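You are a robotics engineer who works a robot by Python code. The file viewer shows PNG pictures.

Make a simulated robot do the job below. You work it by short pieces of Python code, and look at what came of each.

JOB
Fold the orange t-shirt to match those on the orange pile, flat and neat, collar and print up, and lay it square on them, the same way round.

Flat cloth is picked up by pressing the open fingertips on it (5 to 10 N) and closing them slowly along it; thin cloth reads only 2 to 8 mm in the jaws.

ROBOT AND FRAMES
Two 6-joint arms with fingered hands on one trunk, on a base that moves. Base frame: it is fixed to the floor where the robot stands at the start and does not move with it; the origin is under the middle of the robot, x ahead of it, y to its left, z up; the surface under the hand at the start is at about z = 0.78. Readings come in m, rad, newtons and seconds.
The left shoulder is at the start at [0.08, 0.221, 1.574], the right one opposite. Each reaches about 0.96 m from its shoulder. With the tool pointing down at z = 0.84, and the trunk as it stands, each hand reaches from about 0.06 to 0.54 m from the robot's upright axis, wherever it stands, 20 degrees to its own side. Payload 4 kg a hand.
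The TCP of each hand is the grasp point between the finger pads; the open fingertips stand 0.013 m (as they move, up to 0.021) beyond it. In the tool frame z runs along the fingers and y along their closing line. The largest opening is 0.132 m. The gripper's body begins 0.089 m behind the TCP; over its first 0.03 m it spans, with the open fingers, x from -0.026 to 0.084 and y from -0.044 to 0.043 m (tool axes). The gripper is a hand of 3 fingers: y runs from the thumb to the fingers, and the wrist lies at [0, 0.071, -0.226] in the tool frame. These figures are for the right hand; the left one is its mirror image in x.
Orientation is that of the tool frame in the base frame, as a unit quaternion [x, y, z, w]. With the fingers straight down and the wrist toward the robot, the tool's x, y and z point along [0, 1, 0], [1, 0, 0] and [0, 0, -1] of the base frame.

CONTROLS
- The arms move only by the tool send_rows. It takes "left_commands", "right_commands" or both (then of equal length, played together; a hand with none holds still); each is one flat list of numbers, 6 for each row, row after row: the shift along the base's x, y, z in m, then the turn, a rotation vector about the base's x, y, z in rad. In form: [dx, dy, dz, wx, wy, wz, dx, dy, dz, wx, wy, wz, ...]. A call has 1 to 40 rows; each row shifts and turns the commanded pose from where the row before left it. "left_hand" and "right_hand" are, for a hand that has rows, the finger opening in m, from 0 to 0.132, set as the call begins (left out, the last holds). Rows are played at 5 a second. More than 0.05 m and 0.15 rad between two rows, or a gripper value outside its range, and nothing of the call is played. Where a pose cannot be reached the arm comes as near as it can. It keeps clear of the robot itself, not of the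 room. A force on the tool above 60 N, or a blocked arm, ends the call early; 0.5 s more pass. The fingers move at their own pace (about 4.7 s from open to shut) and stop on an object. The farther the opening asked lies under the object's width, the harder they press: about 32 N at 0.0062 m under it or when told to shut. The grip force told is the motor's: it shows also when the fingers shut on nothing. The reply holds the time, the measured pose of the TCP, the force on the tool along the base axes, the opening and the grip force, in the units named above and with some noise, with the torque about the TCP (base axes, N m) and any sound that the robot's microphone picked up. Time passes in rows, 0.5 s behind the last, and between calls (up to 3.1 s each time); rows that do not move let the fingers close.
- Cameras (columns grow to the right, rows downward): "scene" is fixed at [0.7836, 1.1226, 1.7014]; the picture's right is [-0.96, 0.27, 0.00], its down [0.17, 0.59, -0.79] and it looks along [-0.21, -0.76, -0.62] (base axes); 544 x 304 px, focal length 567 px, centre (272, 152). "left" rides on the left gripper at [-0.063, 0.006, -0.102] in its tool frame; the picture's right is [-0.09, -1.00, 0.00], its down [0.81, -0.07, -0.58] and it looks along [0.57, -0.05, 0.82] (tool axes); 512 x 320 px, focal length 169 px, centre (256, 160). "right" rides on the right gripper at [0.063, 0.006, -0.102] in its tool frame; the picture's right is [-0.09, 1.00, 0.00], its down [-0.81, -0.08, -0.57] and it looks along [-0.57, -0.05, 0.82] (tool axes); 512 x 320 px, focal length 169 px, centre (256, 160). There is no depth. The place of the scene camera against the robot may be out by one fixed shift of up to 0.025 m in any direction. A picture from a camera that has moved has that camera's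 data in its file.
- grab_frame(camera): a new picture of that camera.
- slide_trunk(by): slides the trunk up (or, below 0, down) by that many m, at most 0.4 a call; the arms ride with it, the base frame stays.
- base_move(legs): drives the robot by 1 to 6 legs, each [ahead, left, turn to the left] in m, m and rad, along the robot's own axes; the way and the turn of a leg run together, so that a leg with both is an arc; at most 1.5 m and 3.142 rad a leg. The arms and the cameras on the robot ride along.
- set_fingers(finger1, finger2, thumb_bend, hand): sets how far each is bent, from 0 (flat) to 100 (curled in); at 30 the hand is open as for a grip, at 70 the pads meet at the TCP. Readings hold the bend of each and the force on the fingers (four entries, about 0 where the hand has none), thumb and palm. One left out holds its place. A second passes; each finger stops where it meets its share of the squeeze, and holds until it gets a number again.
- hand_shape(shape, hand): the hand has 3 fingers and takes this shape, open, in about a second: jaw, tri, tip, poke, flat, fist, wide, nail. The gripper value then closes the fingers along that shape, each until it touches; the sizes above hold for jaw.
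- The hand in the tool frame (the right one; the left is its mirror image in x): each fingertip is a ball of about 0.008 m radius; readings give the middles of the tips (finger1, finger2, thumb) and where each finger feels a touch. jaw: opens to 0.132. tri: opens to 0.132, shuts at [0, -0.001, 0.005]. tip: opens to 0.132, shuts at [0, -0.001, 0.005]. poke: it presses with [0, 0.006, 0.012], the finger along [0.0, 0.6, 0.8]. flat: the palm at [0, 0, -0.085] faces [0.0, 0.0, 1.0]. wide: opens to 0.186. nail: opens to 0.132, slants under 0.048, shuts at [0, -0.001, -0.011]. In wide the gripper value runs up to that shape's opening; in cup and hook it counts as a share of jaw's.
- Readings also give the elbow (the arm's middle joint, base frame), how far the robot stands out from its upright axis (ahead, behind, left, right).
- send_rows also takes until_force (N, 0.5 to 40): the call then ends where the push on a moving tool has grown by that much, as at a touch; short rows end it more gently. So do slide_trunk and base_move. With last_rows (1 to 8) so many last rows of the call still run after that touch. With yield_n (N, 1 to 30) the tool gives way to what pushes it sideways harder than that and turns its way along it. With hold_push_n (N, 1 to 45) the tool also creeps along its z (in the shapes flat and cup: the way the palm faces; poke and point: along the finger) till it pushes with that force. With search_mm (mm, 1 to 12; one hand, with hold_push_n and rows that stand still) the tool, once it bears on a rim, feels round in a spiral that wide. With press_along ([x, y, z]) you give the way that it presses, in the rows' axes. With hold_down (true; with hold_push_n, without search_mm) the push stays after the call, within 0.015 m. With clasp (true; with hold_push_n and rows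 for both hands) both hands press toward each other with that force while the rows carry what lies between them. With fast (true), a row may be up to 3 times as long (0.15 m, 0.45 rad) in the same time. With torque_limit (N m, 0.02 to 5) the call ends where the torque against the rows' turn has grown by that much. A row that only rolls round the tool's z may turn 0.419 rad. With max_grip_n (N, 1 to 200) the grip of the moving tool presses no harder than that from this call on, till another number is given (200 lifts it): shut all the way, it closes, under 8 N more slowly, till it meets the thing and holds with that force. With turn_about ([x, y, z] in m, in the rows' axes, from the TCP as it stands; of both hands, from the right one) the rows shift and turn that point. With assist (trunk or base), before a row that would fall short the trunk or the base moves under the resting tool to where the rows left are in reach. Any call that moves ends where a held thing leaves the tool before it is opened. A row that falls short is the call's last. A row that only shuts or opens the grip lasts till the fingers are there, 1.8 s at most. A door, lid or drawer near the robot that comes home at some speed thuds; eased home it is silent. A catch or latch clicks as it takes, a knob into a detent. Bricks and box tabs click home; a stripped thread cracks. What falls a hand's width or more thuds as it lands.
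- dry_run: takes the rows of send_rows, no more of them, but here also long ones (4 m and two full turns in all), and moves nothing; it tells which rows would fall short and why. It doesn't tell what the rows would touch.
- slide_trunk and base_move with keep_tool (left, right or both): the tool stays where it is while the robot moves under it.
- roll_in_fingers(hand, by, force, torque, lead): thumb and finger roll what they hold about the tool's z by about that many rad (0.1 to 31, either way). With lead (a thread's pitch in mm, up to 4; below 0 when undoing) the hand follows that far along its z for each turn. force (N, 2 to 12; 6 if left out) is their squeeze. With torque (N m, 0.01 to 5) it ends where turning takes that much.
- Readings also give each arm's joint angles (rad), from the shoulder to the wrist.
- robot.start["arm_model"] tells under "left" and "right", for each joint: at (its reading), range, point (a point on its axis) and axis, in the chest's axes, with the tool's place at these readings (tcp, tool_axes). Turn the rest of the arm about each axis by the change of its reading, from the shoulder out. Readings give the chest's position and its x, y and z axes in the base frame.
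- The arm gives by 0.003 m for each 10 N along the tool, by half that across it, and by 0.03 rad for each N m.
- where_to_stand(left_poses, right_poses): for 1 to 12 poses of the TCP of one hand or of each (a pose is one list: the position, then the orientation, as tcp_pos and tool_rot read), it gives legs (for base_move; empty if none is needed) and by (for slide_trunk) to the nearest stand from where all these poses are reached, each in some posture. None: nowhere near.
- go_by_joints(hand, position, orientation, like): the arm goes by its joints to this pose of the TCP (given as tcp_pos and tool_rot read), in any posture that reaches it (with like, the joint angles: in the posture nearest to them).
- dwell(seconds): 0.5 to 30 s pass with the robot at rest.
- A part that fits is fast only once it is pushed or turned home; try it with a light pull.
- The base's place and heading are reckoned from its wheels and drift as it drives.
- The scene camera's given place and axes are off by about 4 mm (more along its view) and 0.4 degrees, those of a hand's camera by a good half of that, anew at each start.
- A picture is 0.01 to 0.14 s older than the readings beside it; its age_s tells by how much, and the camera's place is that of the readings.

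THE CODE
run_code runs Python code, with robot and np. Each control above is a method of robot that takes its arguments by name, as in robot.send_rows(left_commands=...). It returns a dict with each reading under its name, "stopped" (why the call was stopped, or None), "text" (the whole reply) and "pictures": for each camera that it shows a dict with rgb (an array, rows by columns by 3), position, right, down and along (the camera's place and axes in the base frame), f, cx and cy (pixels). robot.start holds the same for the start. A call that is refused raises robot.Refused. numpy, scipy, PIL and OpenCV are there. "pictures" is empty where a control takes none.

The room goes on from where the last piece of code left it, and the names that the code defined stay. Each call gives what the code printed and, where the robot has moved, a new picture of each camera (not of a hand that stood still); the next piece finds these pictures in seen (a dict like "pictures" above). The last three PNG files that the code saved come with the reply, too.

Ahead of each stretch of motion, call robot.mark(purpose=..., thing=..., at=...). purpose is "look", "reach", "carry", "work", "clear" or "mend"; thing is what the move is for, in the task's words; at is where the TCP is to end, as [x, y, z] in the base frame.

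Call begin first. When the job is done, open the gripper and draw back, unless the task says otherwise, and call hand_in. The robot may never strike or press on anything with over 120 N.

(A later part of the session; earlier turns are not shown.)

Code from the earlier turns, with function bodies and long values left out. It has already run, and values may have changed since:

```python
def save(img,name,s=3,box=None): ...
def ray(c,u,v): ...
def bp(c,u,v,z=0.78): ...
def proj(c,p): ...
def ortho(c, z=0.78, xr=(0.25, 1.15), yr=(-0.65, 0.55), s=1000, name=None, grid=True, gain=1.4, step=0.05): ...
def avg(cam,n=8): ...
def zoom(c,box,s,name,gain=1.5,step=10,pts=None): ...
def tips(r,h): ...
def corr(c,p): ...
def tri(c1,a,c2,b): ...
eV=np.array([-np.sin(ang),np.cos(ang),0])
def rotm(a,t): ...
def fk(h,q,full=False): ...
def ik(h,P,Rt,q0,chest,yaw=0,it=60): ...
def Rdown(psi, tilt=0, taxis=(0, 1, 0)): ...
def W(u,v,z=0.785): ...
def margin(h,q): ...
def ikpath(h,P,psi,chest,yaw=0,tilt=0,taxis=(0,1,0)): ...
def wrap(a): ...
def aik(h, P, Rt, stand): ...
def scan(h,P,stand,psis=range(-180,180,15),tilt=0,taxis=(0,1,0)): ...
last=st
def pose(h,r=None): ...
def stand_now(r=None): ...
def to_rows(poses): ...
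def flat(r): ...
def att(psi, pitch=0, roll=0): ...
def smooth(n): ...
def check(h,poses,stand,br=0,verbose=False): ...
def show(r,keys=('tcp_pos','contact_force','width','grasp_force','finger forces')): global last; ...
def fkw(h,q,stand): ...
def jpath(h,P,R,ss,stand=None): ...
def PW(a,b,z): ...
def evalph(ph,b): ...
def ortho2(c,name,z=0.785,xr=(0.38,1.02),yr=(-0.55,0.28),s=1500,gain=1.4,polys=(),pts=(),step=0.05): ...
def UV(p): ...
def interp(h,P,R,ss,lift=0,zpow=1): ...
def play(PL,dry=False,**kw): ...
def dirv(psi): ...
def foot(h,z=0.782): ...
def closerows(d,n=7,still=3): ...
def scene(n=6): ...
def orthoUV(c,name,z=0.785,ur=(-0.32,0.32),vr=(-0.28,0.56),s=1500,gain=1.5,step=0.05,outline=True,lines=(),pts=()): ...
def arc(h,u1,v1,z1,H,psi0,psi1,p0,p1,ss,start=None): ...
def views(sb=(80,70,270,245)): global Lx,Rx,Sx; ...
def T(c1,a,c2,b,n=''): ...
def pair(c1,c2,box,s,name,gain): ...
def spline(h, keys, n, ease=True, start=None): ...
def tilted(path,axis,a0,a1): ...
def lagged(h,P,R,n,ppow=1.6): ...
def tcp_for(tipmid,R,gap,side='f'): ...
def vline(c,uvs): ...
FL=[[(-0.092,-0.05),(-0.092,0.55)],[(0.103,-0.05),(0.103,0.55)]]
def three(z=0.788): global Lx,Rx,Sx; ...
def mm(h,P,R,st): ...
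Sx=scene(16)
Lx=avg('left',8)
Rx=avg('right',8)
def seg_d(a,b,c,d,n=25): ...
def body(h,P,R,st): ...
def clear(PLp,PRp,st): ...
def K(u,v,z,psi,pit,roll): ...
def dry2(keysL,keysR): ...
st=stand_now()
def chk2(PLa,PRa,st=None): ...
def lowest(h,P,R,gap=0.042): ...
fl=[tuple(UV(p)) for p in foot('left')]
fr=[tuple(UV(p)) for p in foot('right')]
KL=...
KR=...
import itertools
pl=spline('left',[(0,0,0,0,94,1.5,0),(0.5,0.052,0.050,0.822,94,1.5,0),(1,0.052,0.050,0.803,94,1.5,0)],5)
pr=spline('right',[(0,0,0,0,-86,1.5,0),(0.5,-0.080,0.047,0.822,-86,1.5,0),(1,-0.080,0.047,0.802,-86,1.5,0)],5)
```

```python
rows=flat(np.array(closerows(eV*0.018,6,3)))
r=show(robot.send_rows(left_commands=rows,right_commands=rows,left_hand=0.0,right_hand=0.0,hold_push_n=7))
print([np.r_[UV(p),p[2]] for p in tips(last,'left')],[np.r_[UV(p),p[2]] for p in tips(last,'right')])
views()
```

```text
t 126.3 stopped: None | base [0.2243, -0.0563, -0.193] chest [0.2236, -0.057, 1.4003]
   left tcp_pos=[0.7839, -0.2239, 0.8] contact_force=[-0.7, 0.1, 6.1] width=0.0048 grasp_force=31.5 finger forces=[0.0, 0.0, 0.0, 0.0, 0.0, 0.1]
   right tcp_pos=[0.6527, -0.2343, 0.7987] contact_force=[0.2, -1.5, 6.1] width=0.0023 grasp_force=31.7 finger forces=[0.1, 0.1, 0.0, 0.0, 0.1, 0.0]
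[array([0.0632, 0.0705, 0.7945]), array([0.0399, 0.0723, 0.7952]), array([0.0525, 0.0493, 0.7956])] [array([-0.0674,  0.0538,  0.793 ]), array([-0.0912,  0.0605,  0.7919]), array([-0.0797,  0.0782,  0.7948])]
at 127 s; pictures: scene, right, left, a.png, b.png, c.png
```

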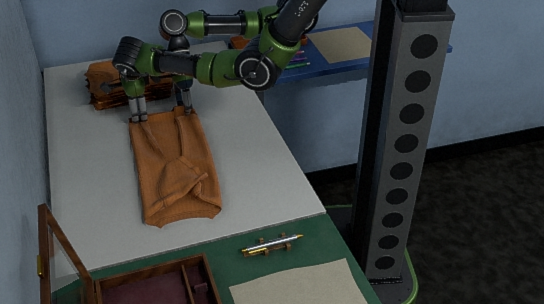

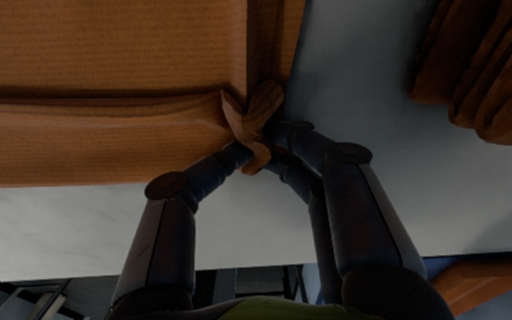

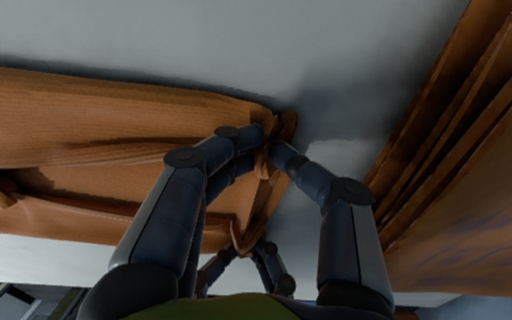

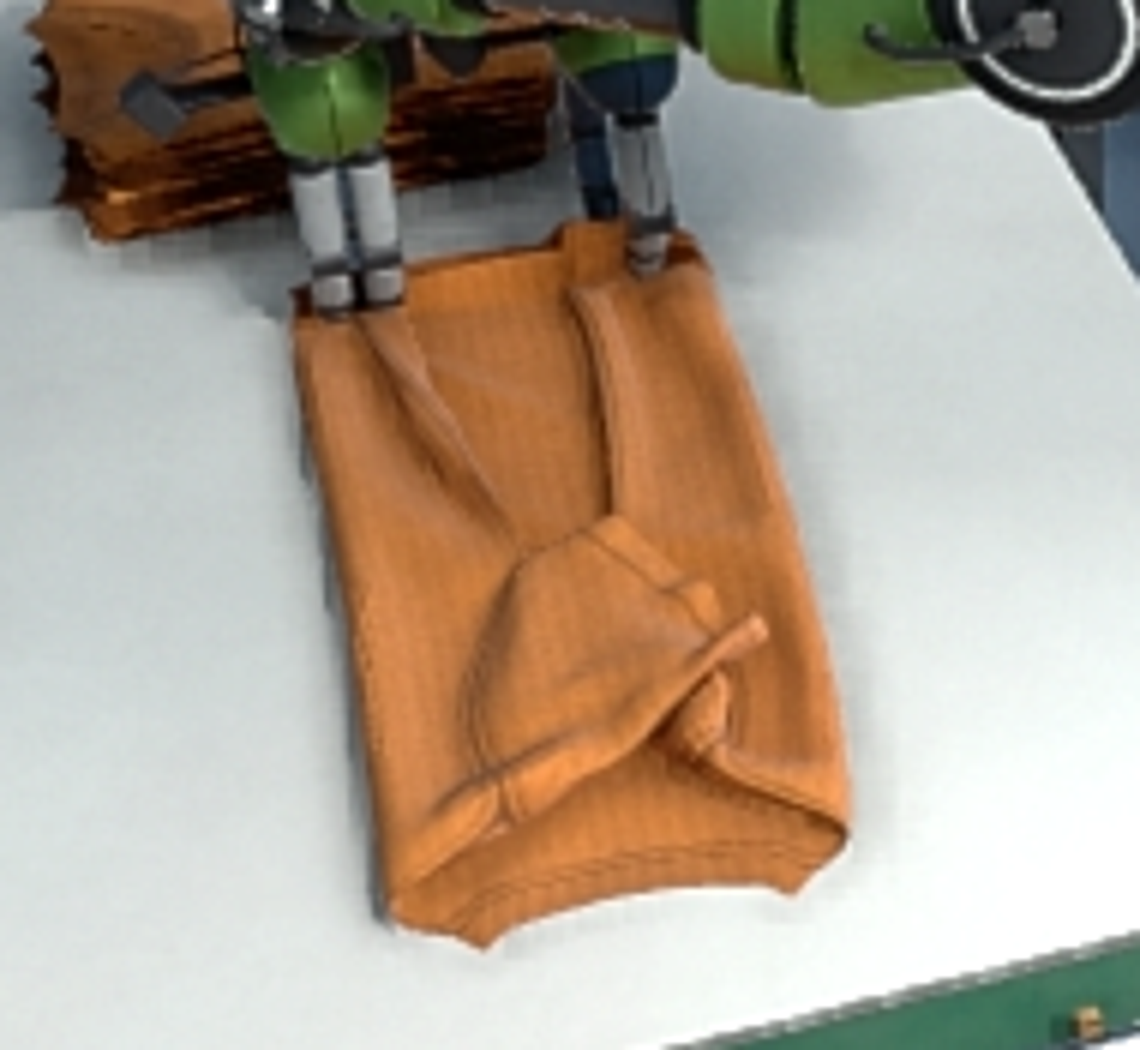

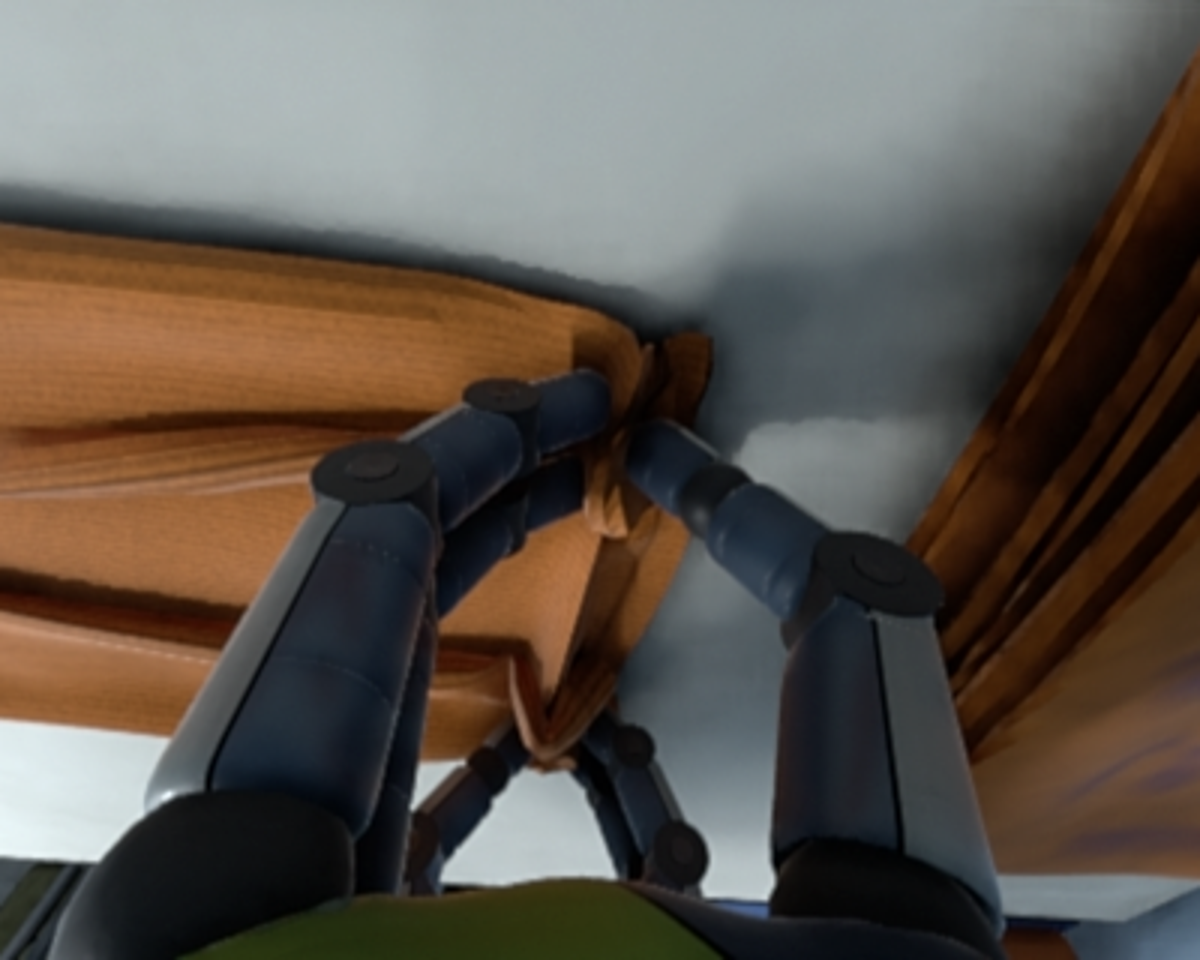

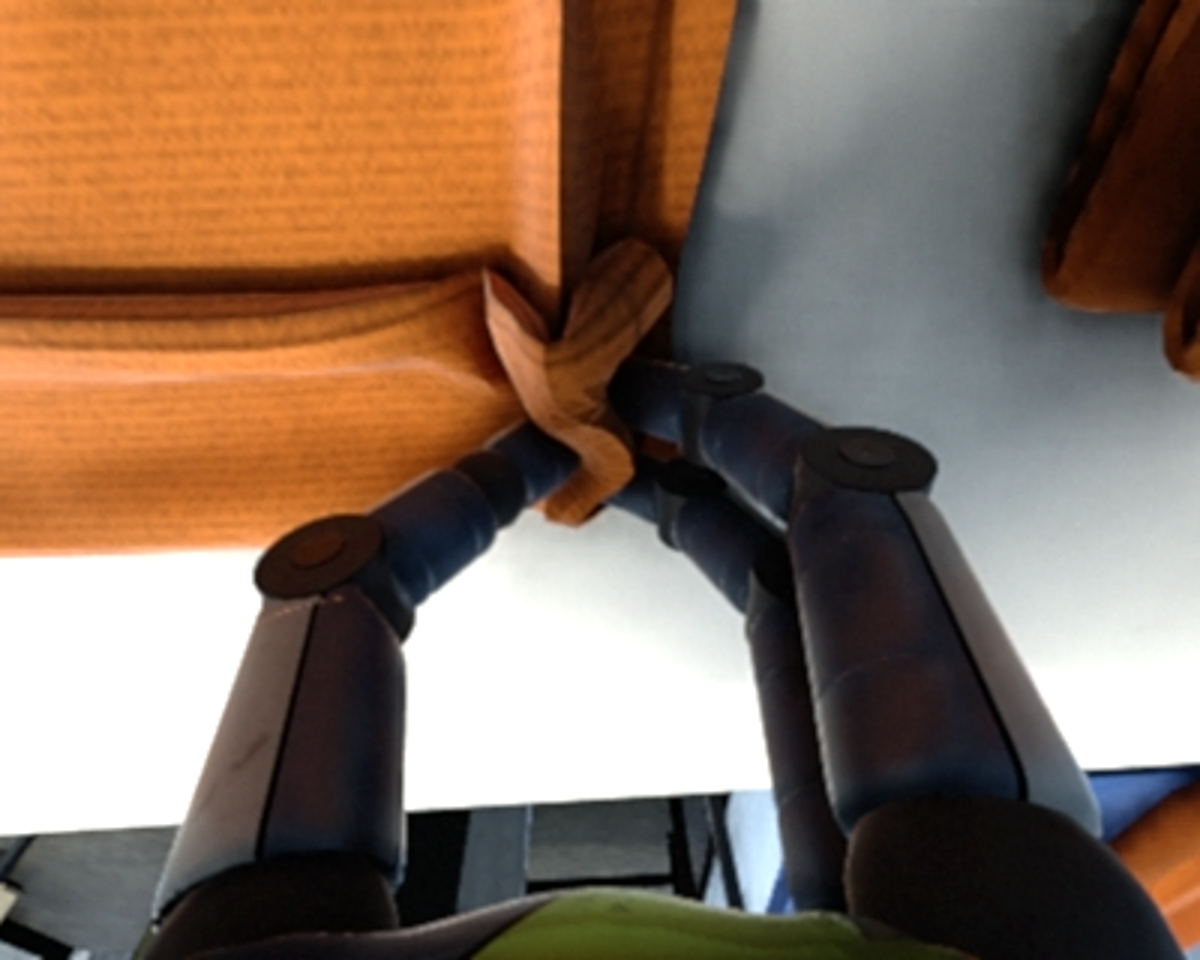

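```python
FC=np.array([-0.0095,0.257]);ang=np.radians(-3.7);ee=np.array([np.cos(ang),np.sin(ang)]);nn=np.array([-np.sin(ang),np.cos(ang)])
EN={}
for h in('left','right'):
    d=UV(pose(h)[0])-FC;EN[h]=(d@ee,-d@nn)
print(EN)
def fk(h,t,n_,z,pit,roll,dpsi):
    e,Lh=EN[h];k=Lh/0.19
    uv=FC+e*ee+n_*k*nn
    return (t,uv[0],uv[1],0.795+(z-0.795)*k,(94 if h=='left' else -86)+dpsi,pit,roll)
pl=spline('left',[fk('left',0,-0.19,0.8,1.5,0,0),fk('left',0.17,-0.180,0.832,1.5,0,0),fk('left',0.42,-0.137,0.888,0,0,-1),fk('left',0.72,-0.067,0.941,-5,-1,-2.5),fk('left',1,0.0,0.960,-12,-2,-4)],14)
pr=spline('right',[fk('right',0,-0.19,0.8,1.5,0,0),fk('right',0.17,-0.180,0.832,1.5,0,0),fk('right',0.42,-0.137,0.888,1.5,1,-1),fk('right',0.72,-0.067,0.941,2,2,-2.5),fk('right',1,0.0,0.960,4,3,-4)],14)
chk2(pl,pr);play({'left':pl,'right':pr},dry=True)
robot.mark(purpose='work',thing='hem half of the orange t-shirt',at=list(W(0.008,0.407,0.828)))
play({'left':pl,'right':pr})
views()
orthoUV(Sx,'b.png',z=0.786,lines=FL,ur=(-0.16,0.2),vr=(-0.1,0.56),s=2000)
```

```text
{'left': (np.float64(0.07354104936963717), np.float64(0.18438818614758795)), 'right': (np.float64(-0.057620098875259776), np.float64(0.19526721142930284))}
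clear min 0.003 palm-cam at 0 | margins L 0.30 R 0.19
   L max step 0.027 m 0.031 rad
   R max step 0.028 m 0.012 rad
every row is in reach
left fingertips at the last pose, as now bent (base frame): [[0.796, -0.038, 0.947], [0.772, -0.037, 0.946], [0.784, -0.056, 0.952]]
right fingertips at the last pose, as now bent (base frame): [[0.665, -0.05, 0.958], [0.641, -0.045, 0.956], [0.653, -0.029, 0.959]]
t 131.9 stopped: None | base [0.2243, -0.0563, -0.193] chest [0.2253, -0.0561, 1.4003]
   left tcp_pos=[0.7839, -0.0389, 0.9509] contact_force=[-0.9, 0.1, 0.5] width=0.0057 grasp_force=31.6 finger forces=[0.0, 0.0, 0.0, 0.1, 0.0, 0.1]
   right tcp_pos=[0.653, -0.0395, 0.9613] contact_force=[0.9, -0.3, 0.5] width=0.0037 grasp_force=31.9 finger forces=[0.0, 0.0, 0.0, 0.1, 0.0, 0.0]
at 132 s; pictures: scene, right, left, a.png, c.png, b.png
```

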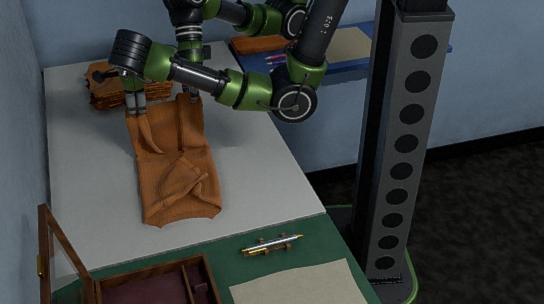

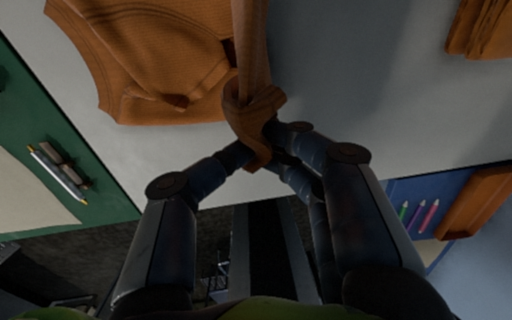

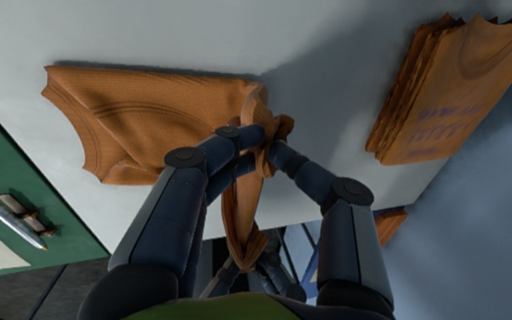

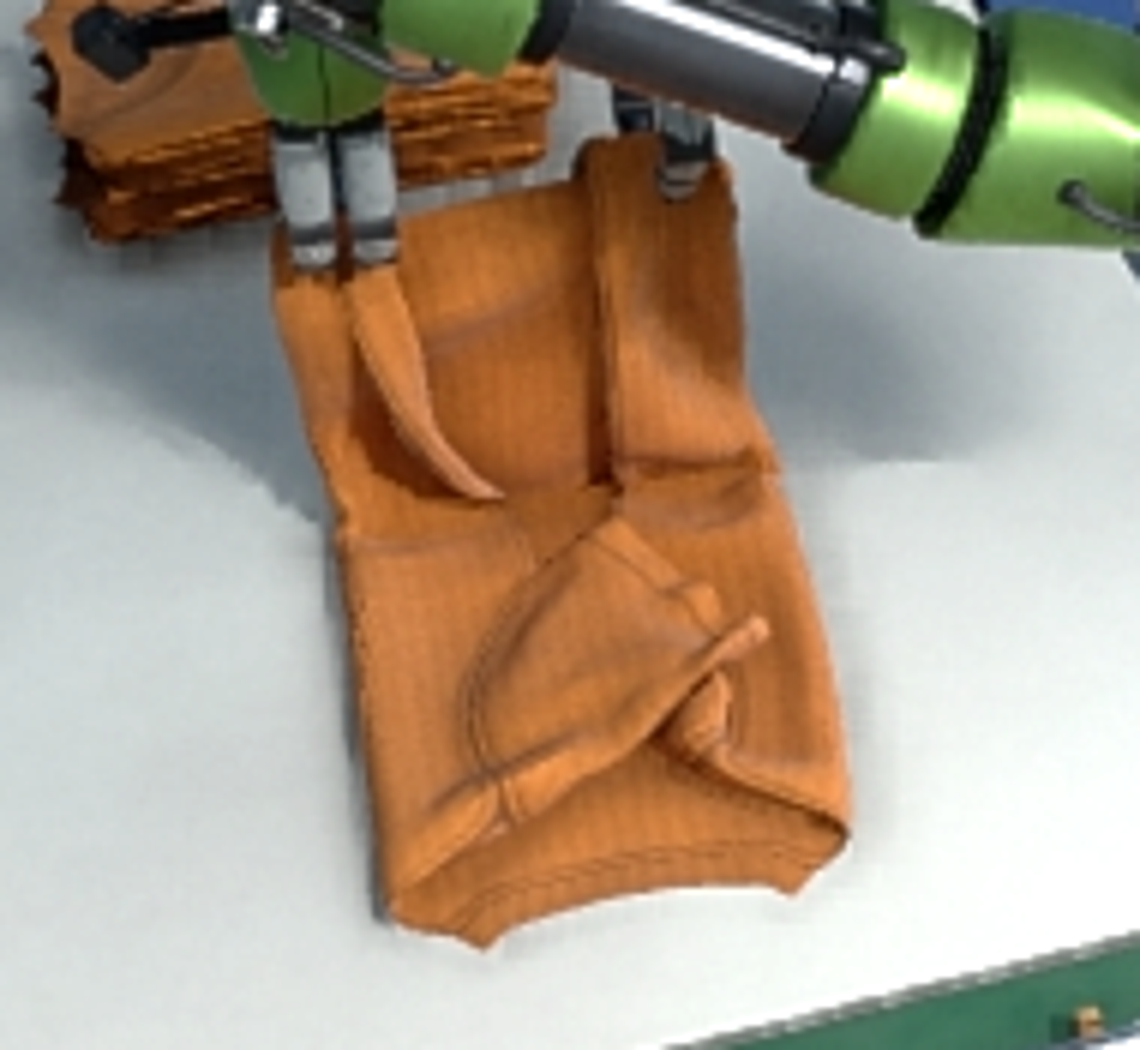

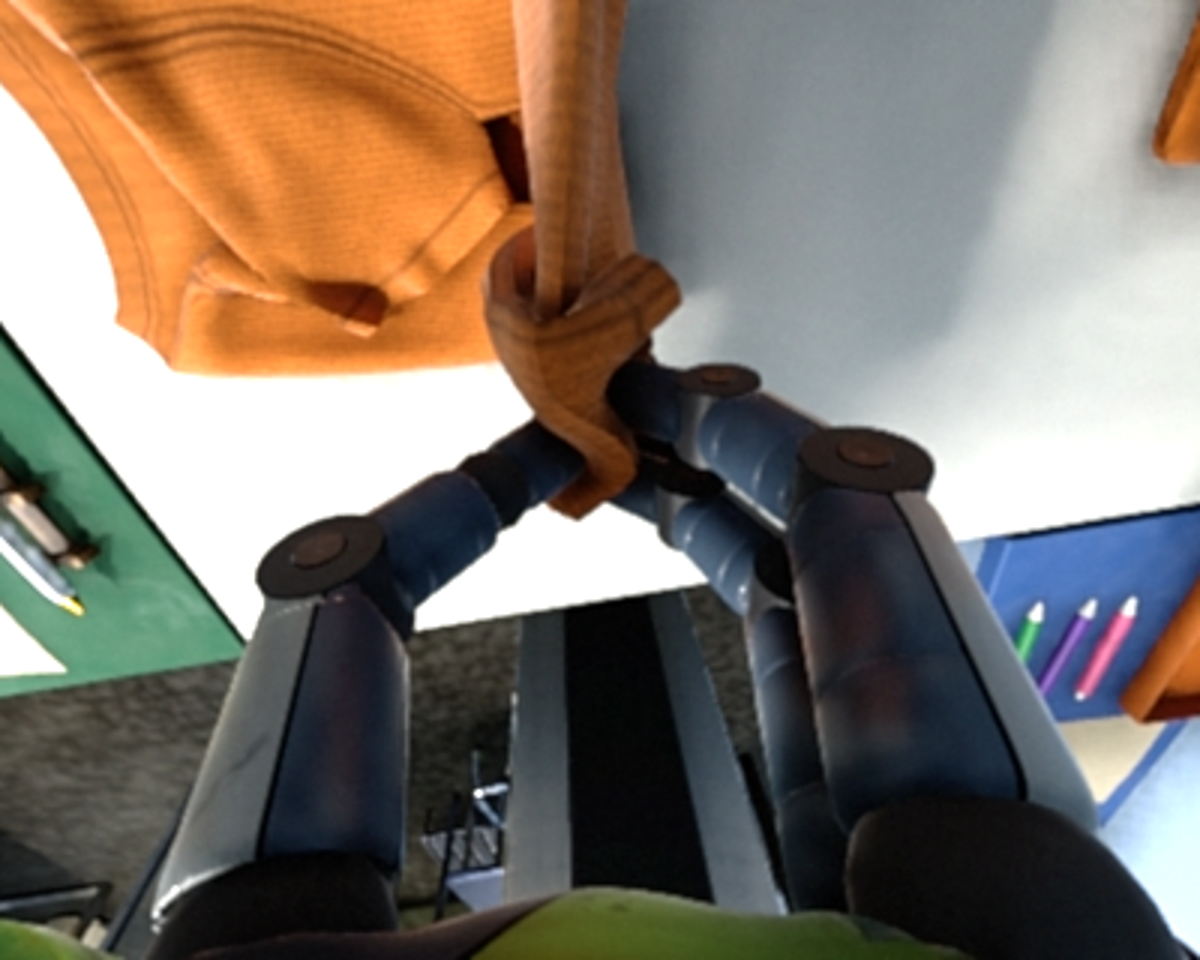

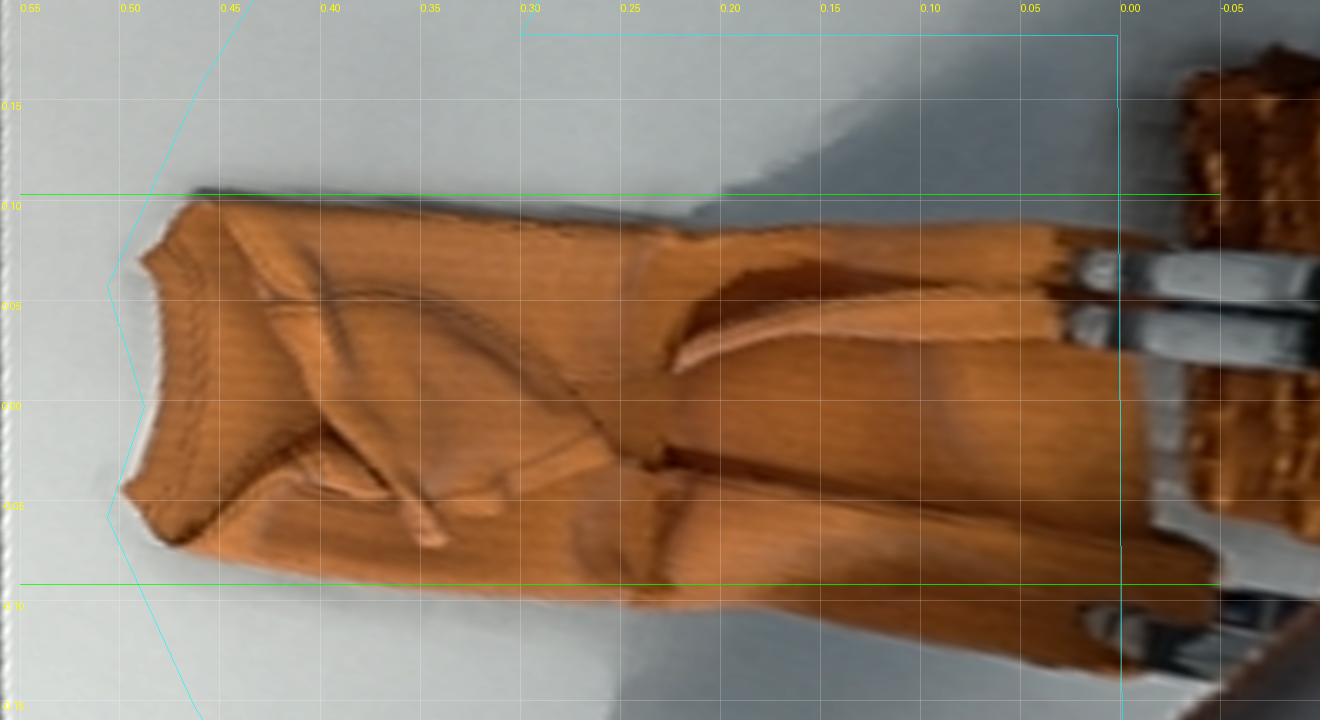

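```python
pl=spline('left',[fk('left',0,0,0.96,-12,-2,-4),fk('left',0.38,0.060,0.943,-22,-3,-5),fk('left',0.76,0.112,0.897,-31,-3,-6.5),fk('left',1,0.136,0.858,-34,-3,-7)],11)
pr=spline('right',[fk('right',0,0,0.96,4,3,-4),fk('right',0.38,0.060,0.943,6,3,-5),fk('right',0.76,0.112,0.897,7,3,-6.5),fk('right',1,0.136,0.858,8,3,-7)],11)
chk2(pl,pr);play({'left':pl,'right':pr},dry=True)
play({'left':pl,'right':pr})
print(UV(pose('left')[0]),UV(pose('right')[0]))
views()
orthoUV(Lx,'b.png',z=0.795,lines=FL,ur=(-0.16,0.2),vr=(0.1,0.56),s=2500,gain=1.3)
orthoUV(Rx,'c.png',z=0.795,lines=FL,ur=(-0.16,0.2),vr=(0.1,0.56),s=2500,gain=2)
```

```text
clear min 0.010 palm-cam at 0 | margins L 0.15 R 0.26
   L max step 0.021 m 0.052 rad
   R max step 0.022 m 0.010 rad
every row is in reach
left fingertips at the last pose, as now bent (base frame): [[0.797, 0.091, 0.852], [0.773, 0.093, 0.852], [0.785, 0.077, 0.864]]
right fingertips at the last pose, as now bent (base frame): [[0.666, 0.091, 0.857], [0.642, 0.096, 0.855], [0.654, 0.11, 0.857]]
t 134.7 stopped: None | base [0.2243, -0.0563, -0.193] chest [0.2256, -0.0547, 1.4003]
   left tcp_pos=[0.7847, 0.0931, 0.8566] contact_force=[-2.6, 1.1, 0.8] width=0.0055 grasp_force=32.6 finger forces=[0.0, 0.1, 0.1, 0.0, 0.1, 0.0]
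   right tcp_pos=[0.654, 0.1012, 0.8605] contact_force=[1.3, -0.1, 0.5] width=0.0037 grasp_force=31.3 finger forces=[0.1, 0.0, 0.0, 0.1, 0.1, 0.0]
[0.0721 0.3846] [-0.0579  0.4007]
at 135 s; pictures: scene, right, left, a.png, b.png, c.png
```

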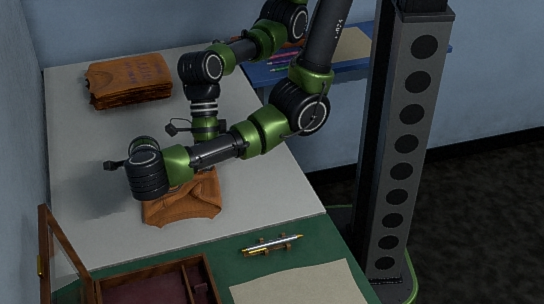

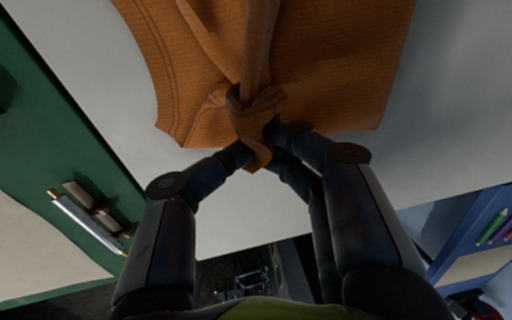

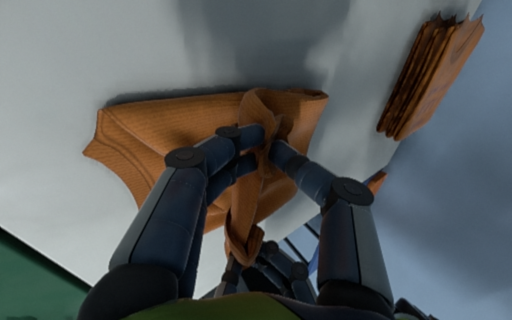

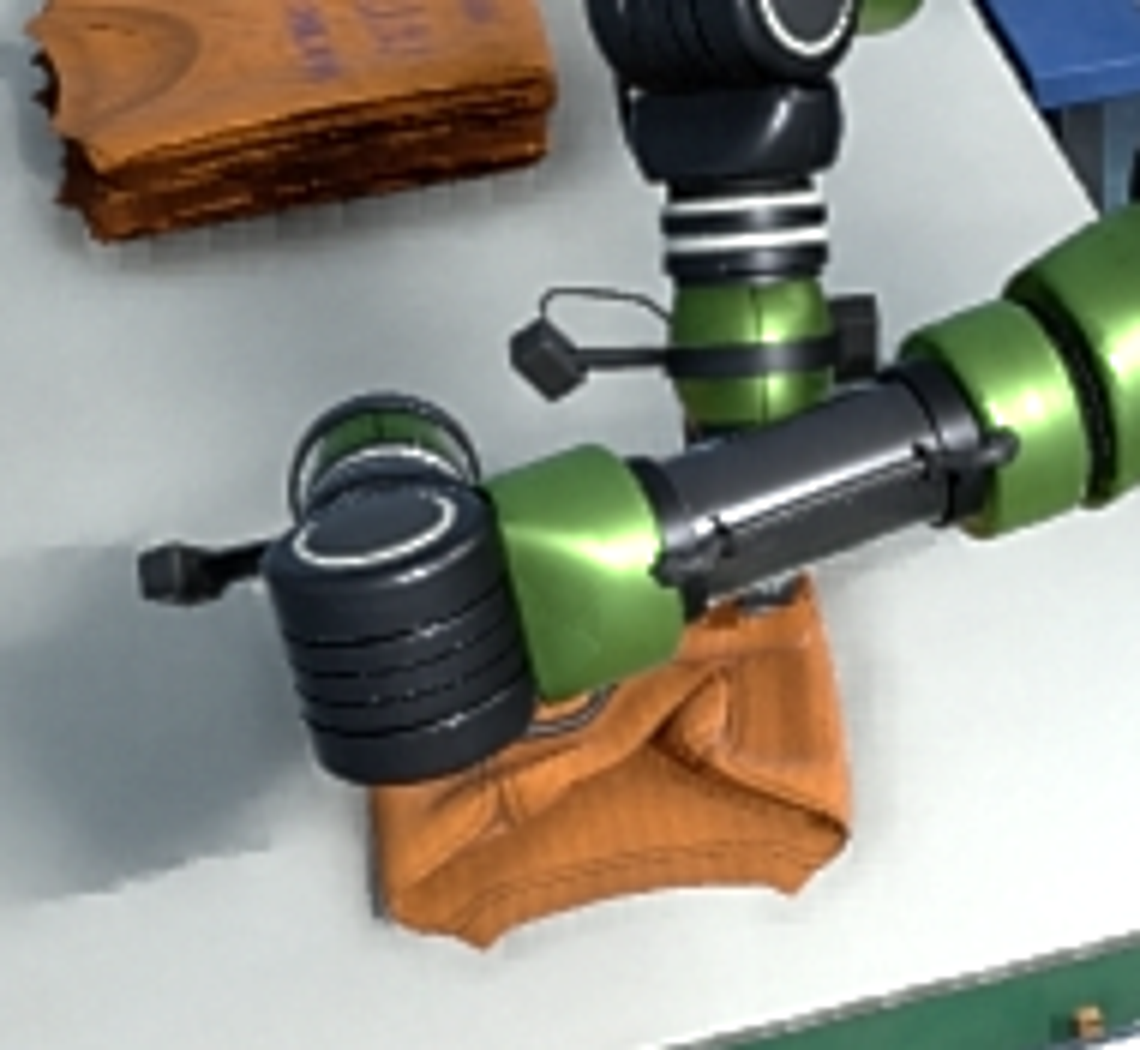

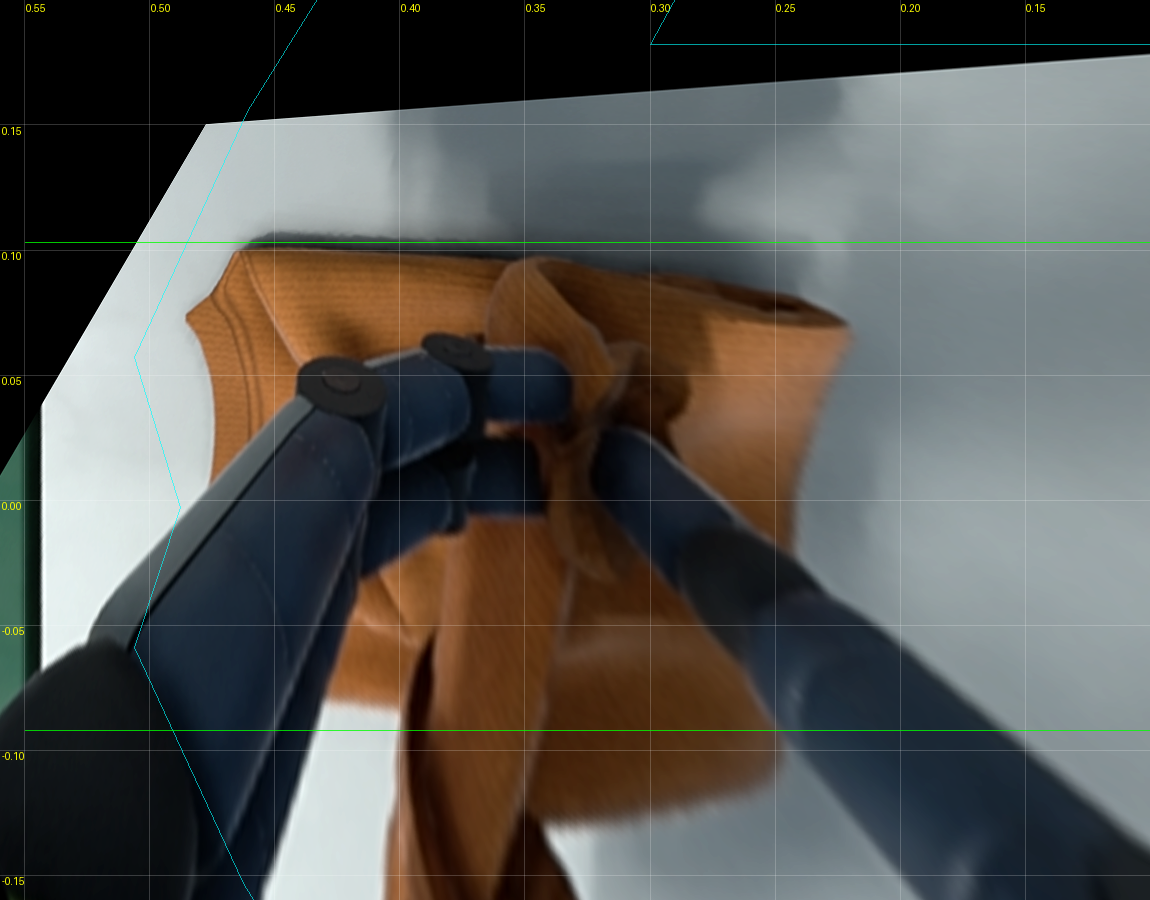

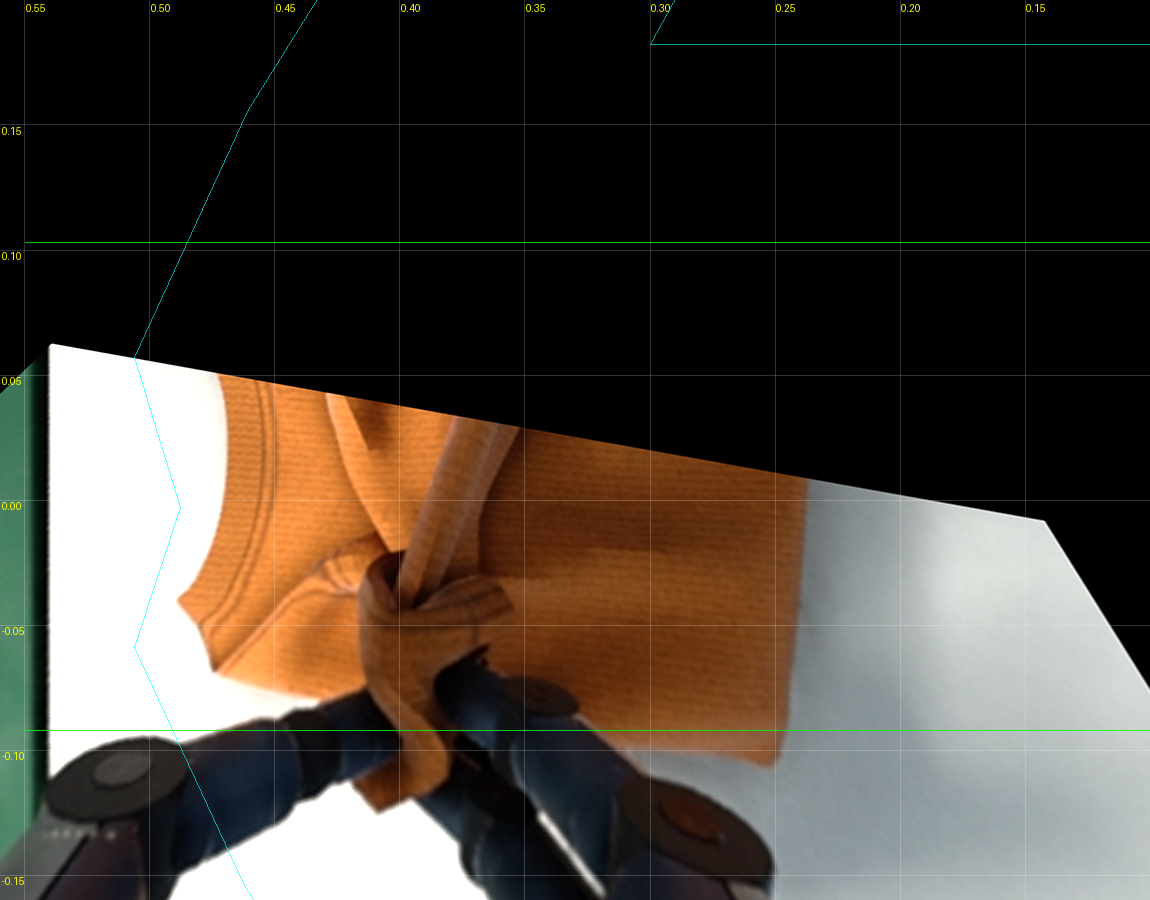

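```python
pl=spline('left',[(0,0,0,0,87,-34,-3),(0.55,0.0735,0.405,0.845,87,-35,-3),(1,0.0745,0.418,0.829,87,-36,-3)],5)
pr=spline('right',[(0,0,0,0,-93,8,3),(0.55,-0.0565,0.420,0.845,-93,9,3),(1,-0.0555,0.431,0.826,-93,10,3)],5)
chk2(pl,pr);play({'left':pl,'right':pr},dry=True)
play({'left':pl,'right':pr})
print(UV(pose('left')[0]),UV(pose('right')[0]))
views()
orthoUV(Lx,'b.png',z=0.795,lines=FL,ur=(-0.16,0.2),vr=(0.1,0.56),s=2500,gain=1.3)
orthoUV(Rx,'c.png',z=0.795,lines=FL,ur=(-0.16,0.2),vr=(0.1,0.56),s=2500,gain=2)
```

```text
clear min 0.022 palm-cam at 4 | margins L 0.10 R 0.65
   L max step 0.011 m 0.009 rad
   R max step 0.011 m 0.009 rad
every row is in reach
left fingertips at the last pose, as now bent (base frame): [[0.798, 0.123, 0.826], [0.774, 0.125, 0.825], [0.785, 0.11, 0.837]]
right fingertips at the last pose, as now bent (base frame): [[0.666, 0.121, 0.823], [0.642, 0.126, 0.82], [0.655, 0.14, 0.822]]
t 136.9 stopped: None | base [0.2243, -0.0563, -0.193] chest [0.2254, -0.0546, 1.4003]
   left tcp_pos=[0.7855, 0.1262, 0.829] contact_force=[-2.3, 1.3, 1.2] width=0.0055 grasp_force=32.2 finger forces=[0.0, 0.0, 0.0, 0.0, 0.0, 0.0]
   right tcp_pos=[0.6542, 0.1319, 0.8256] contact_force=[1.1, -0.8, 0.8] width=0.0037 grasp_force=31.7 finger forces=[0.0, 0.0, 0.0, 0.0, 0.1, 0.1]
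[0.0749 0.4176] [-0.0558  0.4313]
at 137 s; pictures: scene, right, left, a.png, b.png, c.png
```

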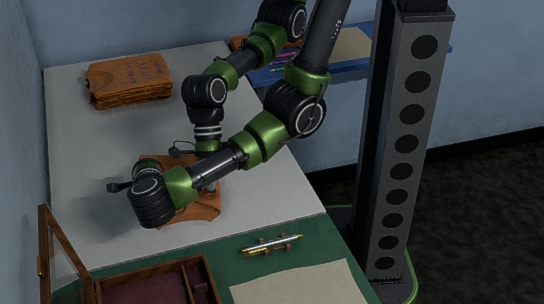

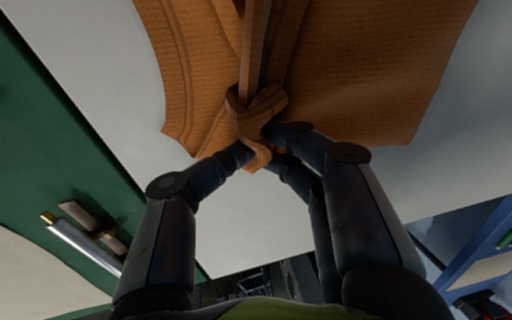

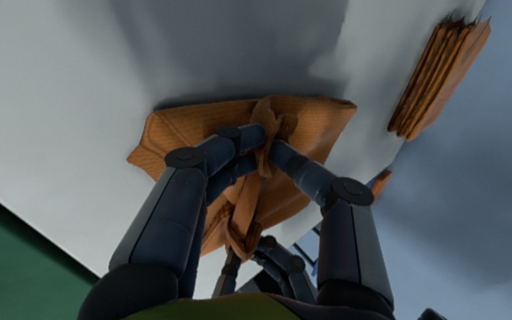

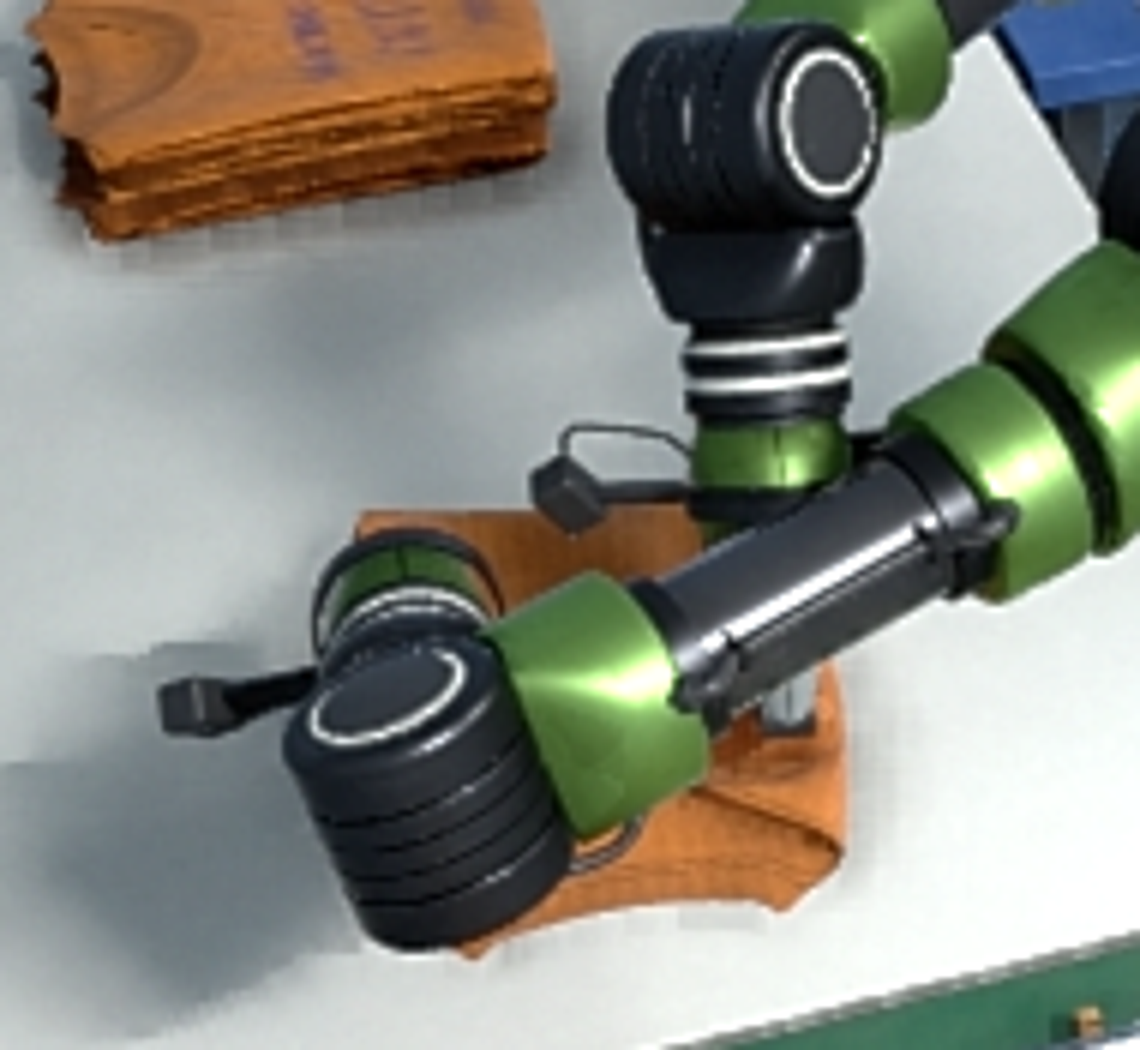

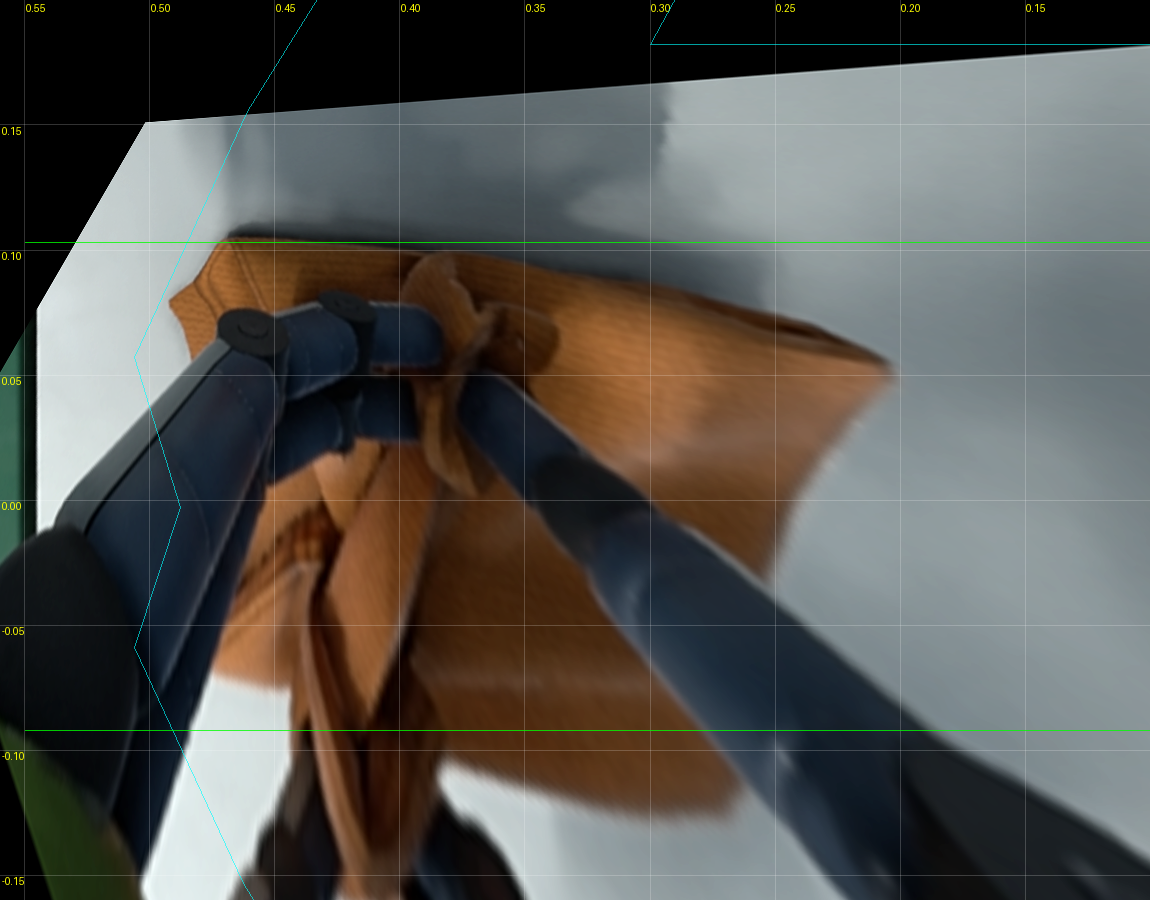

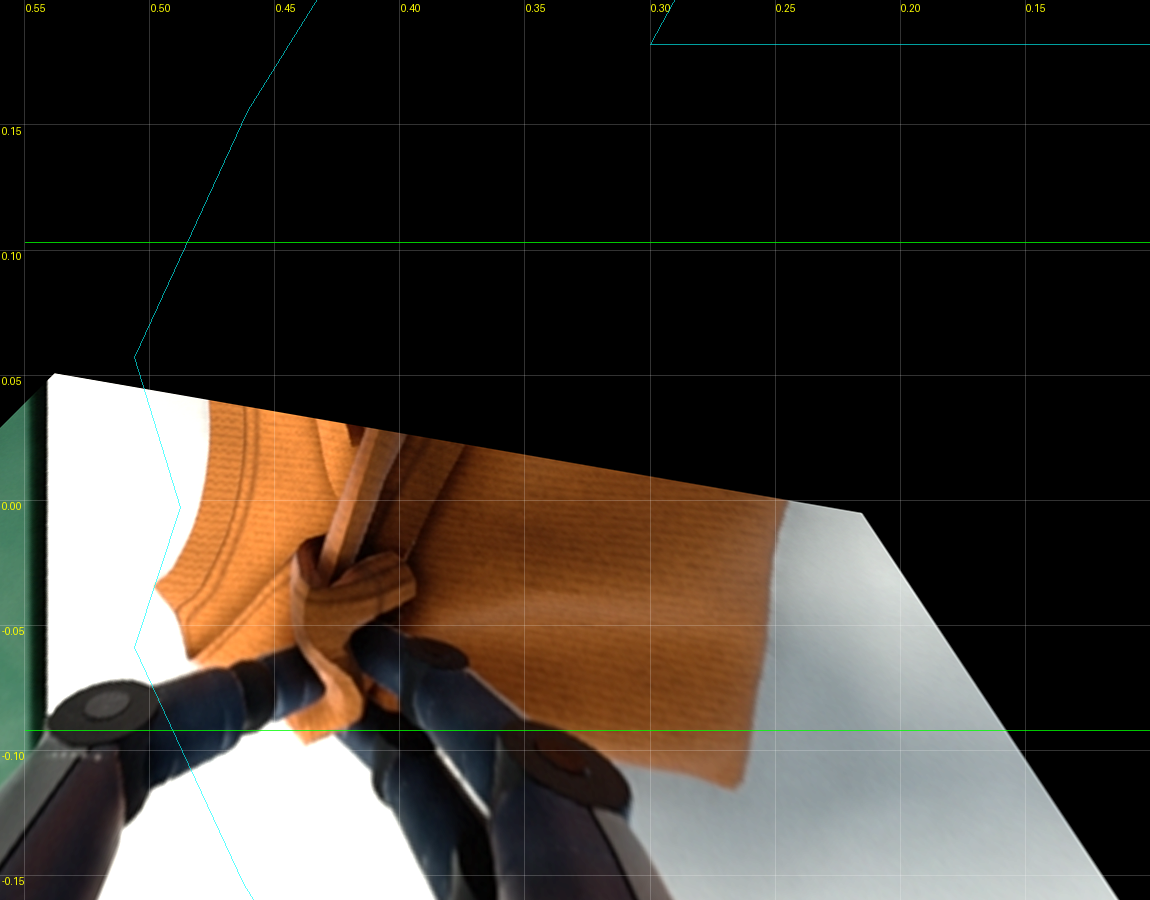

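```python
T(Sx,(139.8,155.3),Lx,(357,105),'far fold corner')
for z in (0.783,): print(UV(bp(Sx,158.7,230,z)),UV(bp(Sx,211,222,z)))
zoom(Lx,(230,70,390,230),7,'a.png',step=10,gain=1.6)
zoom(Rx,(180,0,500,200),4,'b.png',step=10,gain=2)
```

```text
far fold corner uv [0.0753 0.2565] z 0.8171 err 0.0034
[0.0751 0.491 ] [-0.0406  0.5044]
at 137 s; pictures: a.png, b.png
```

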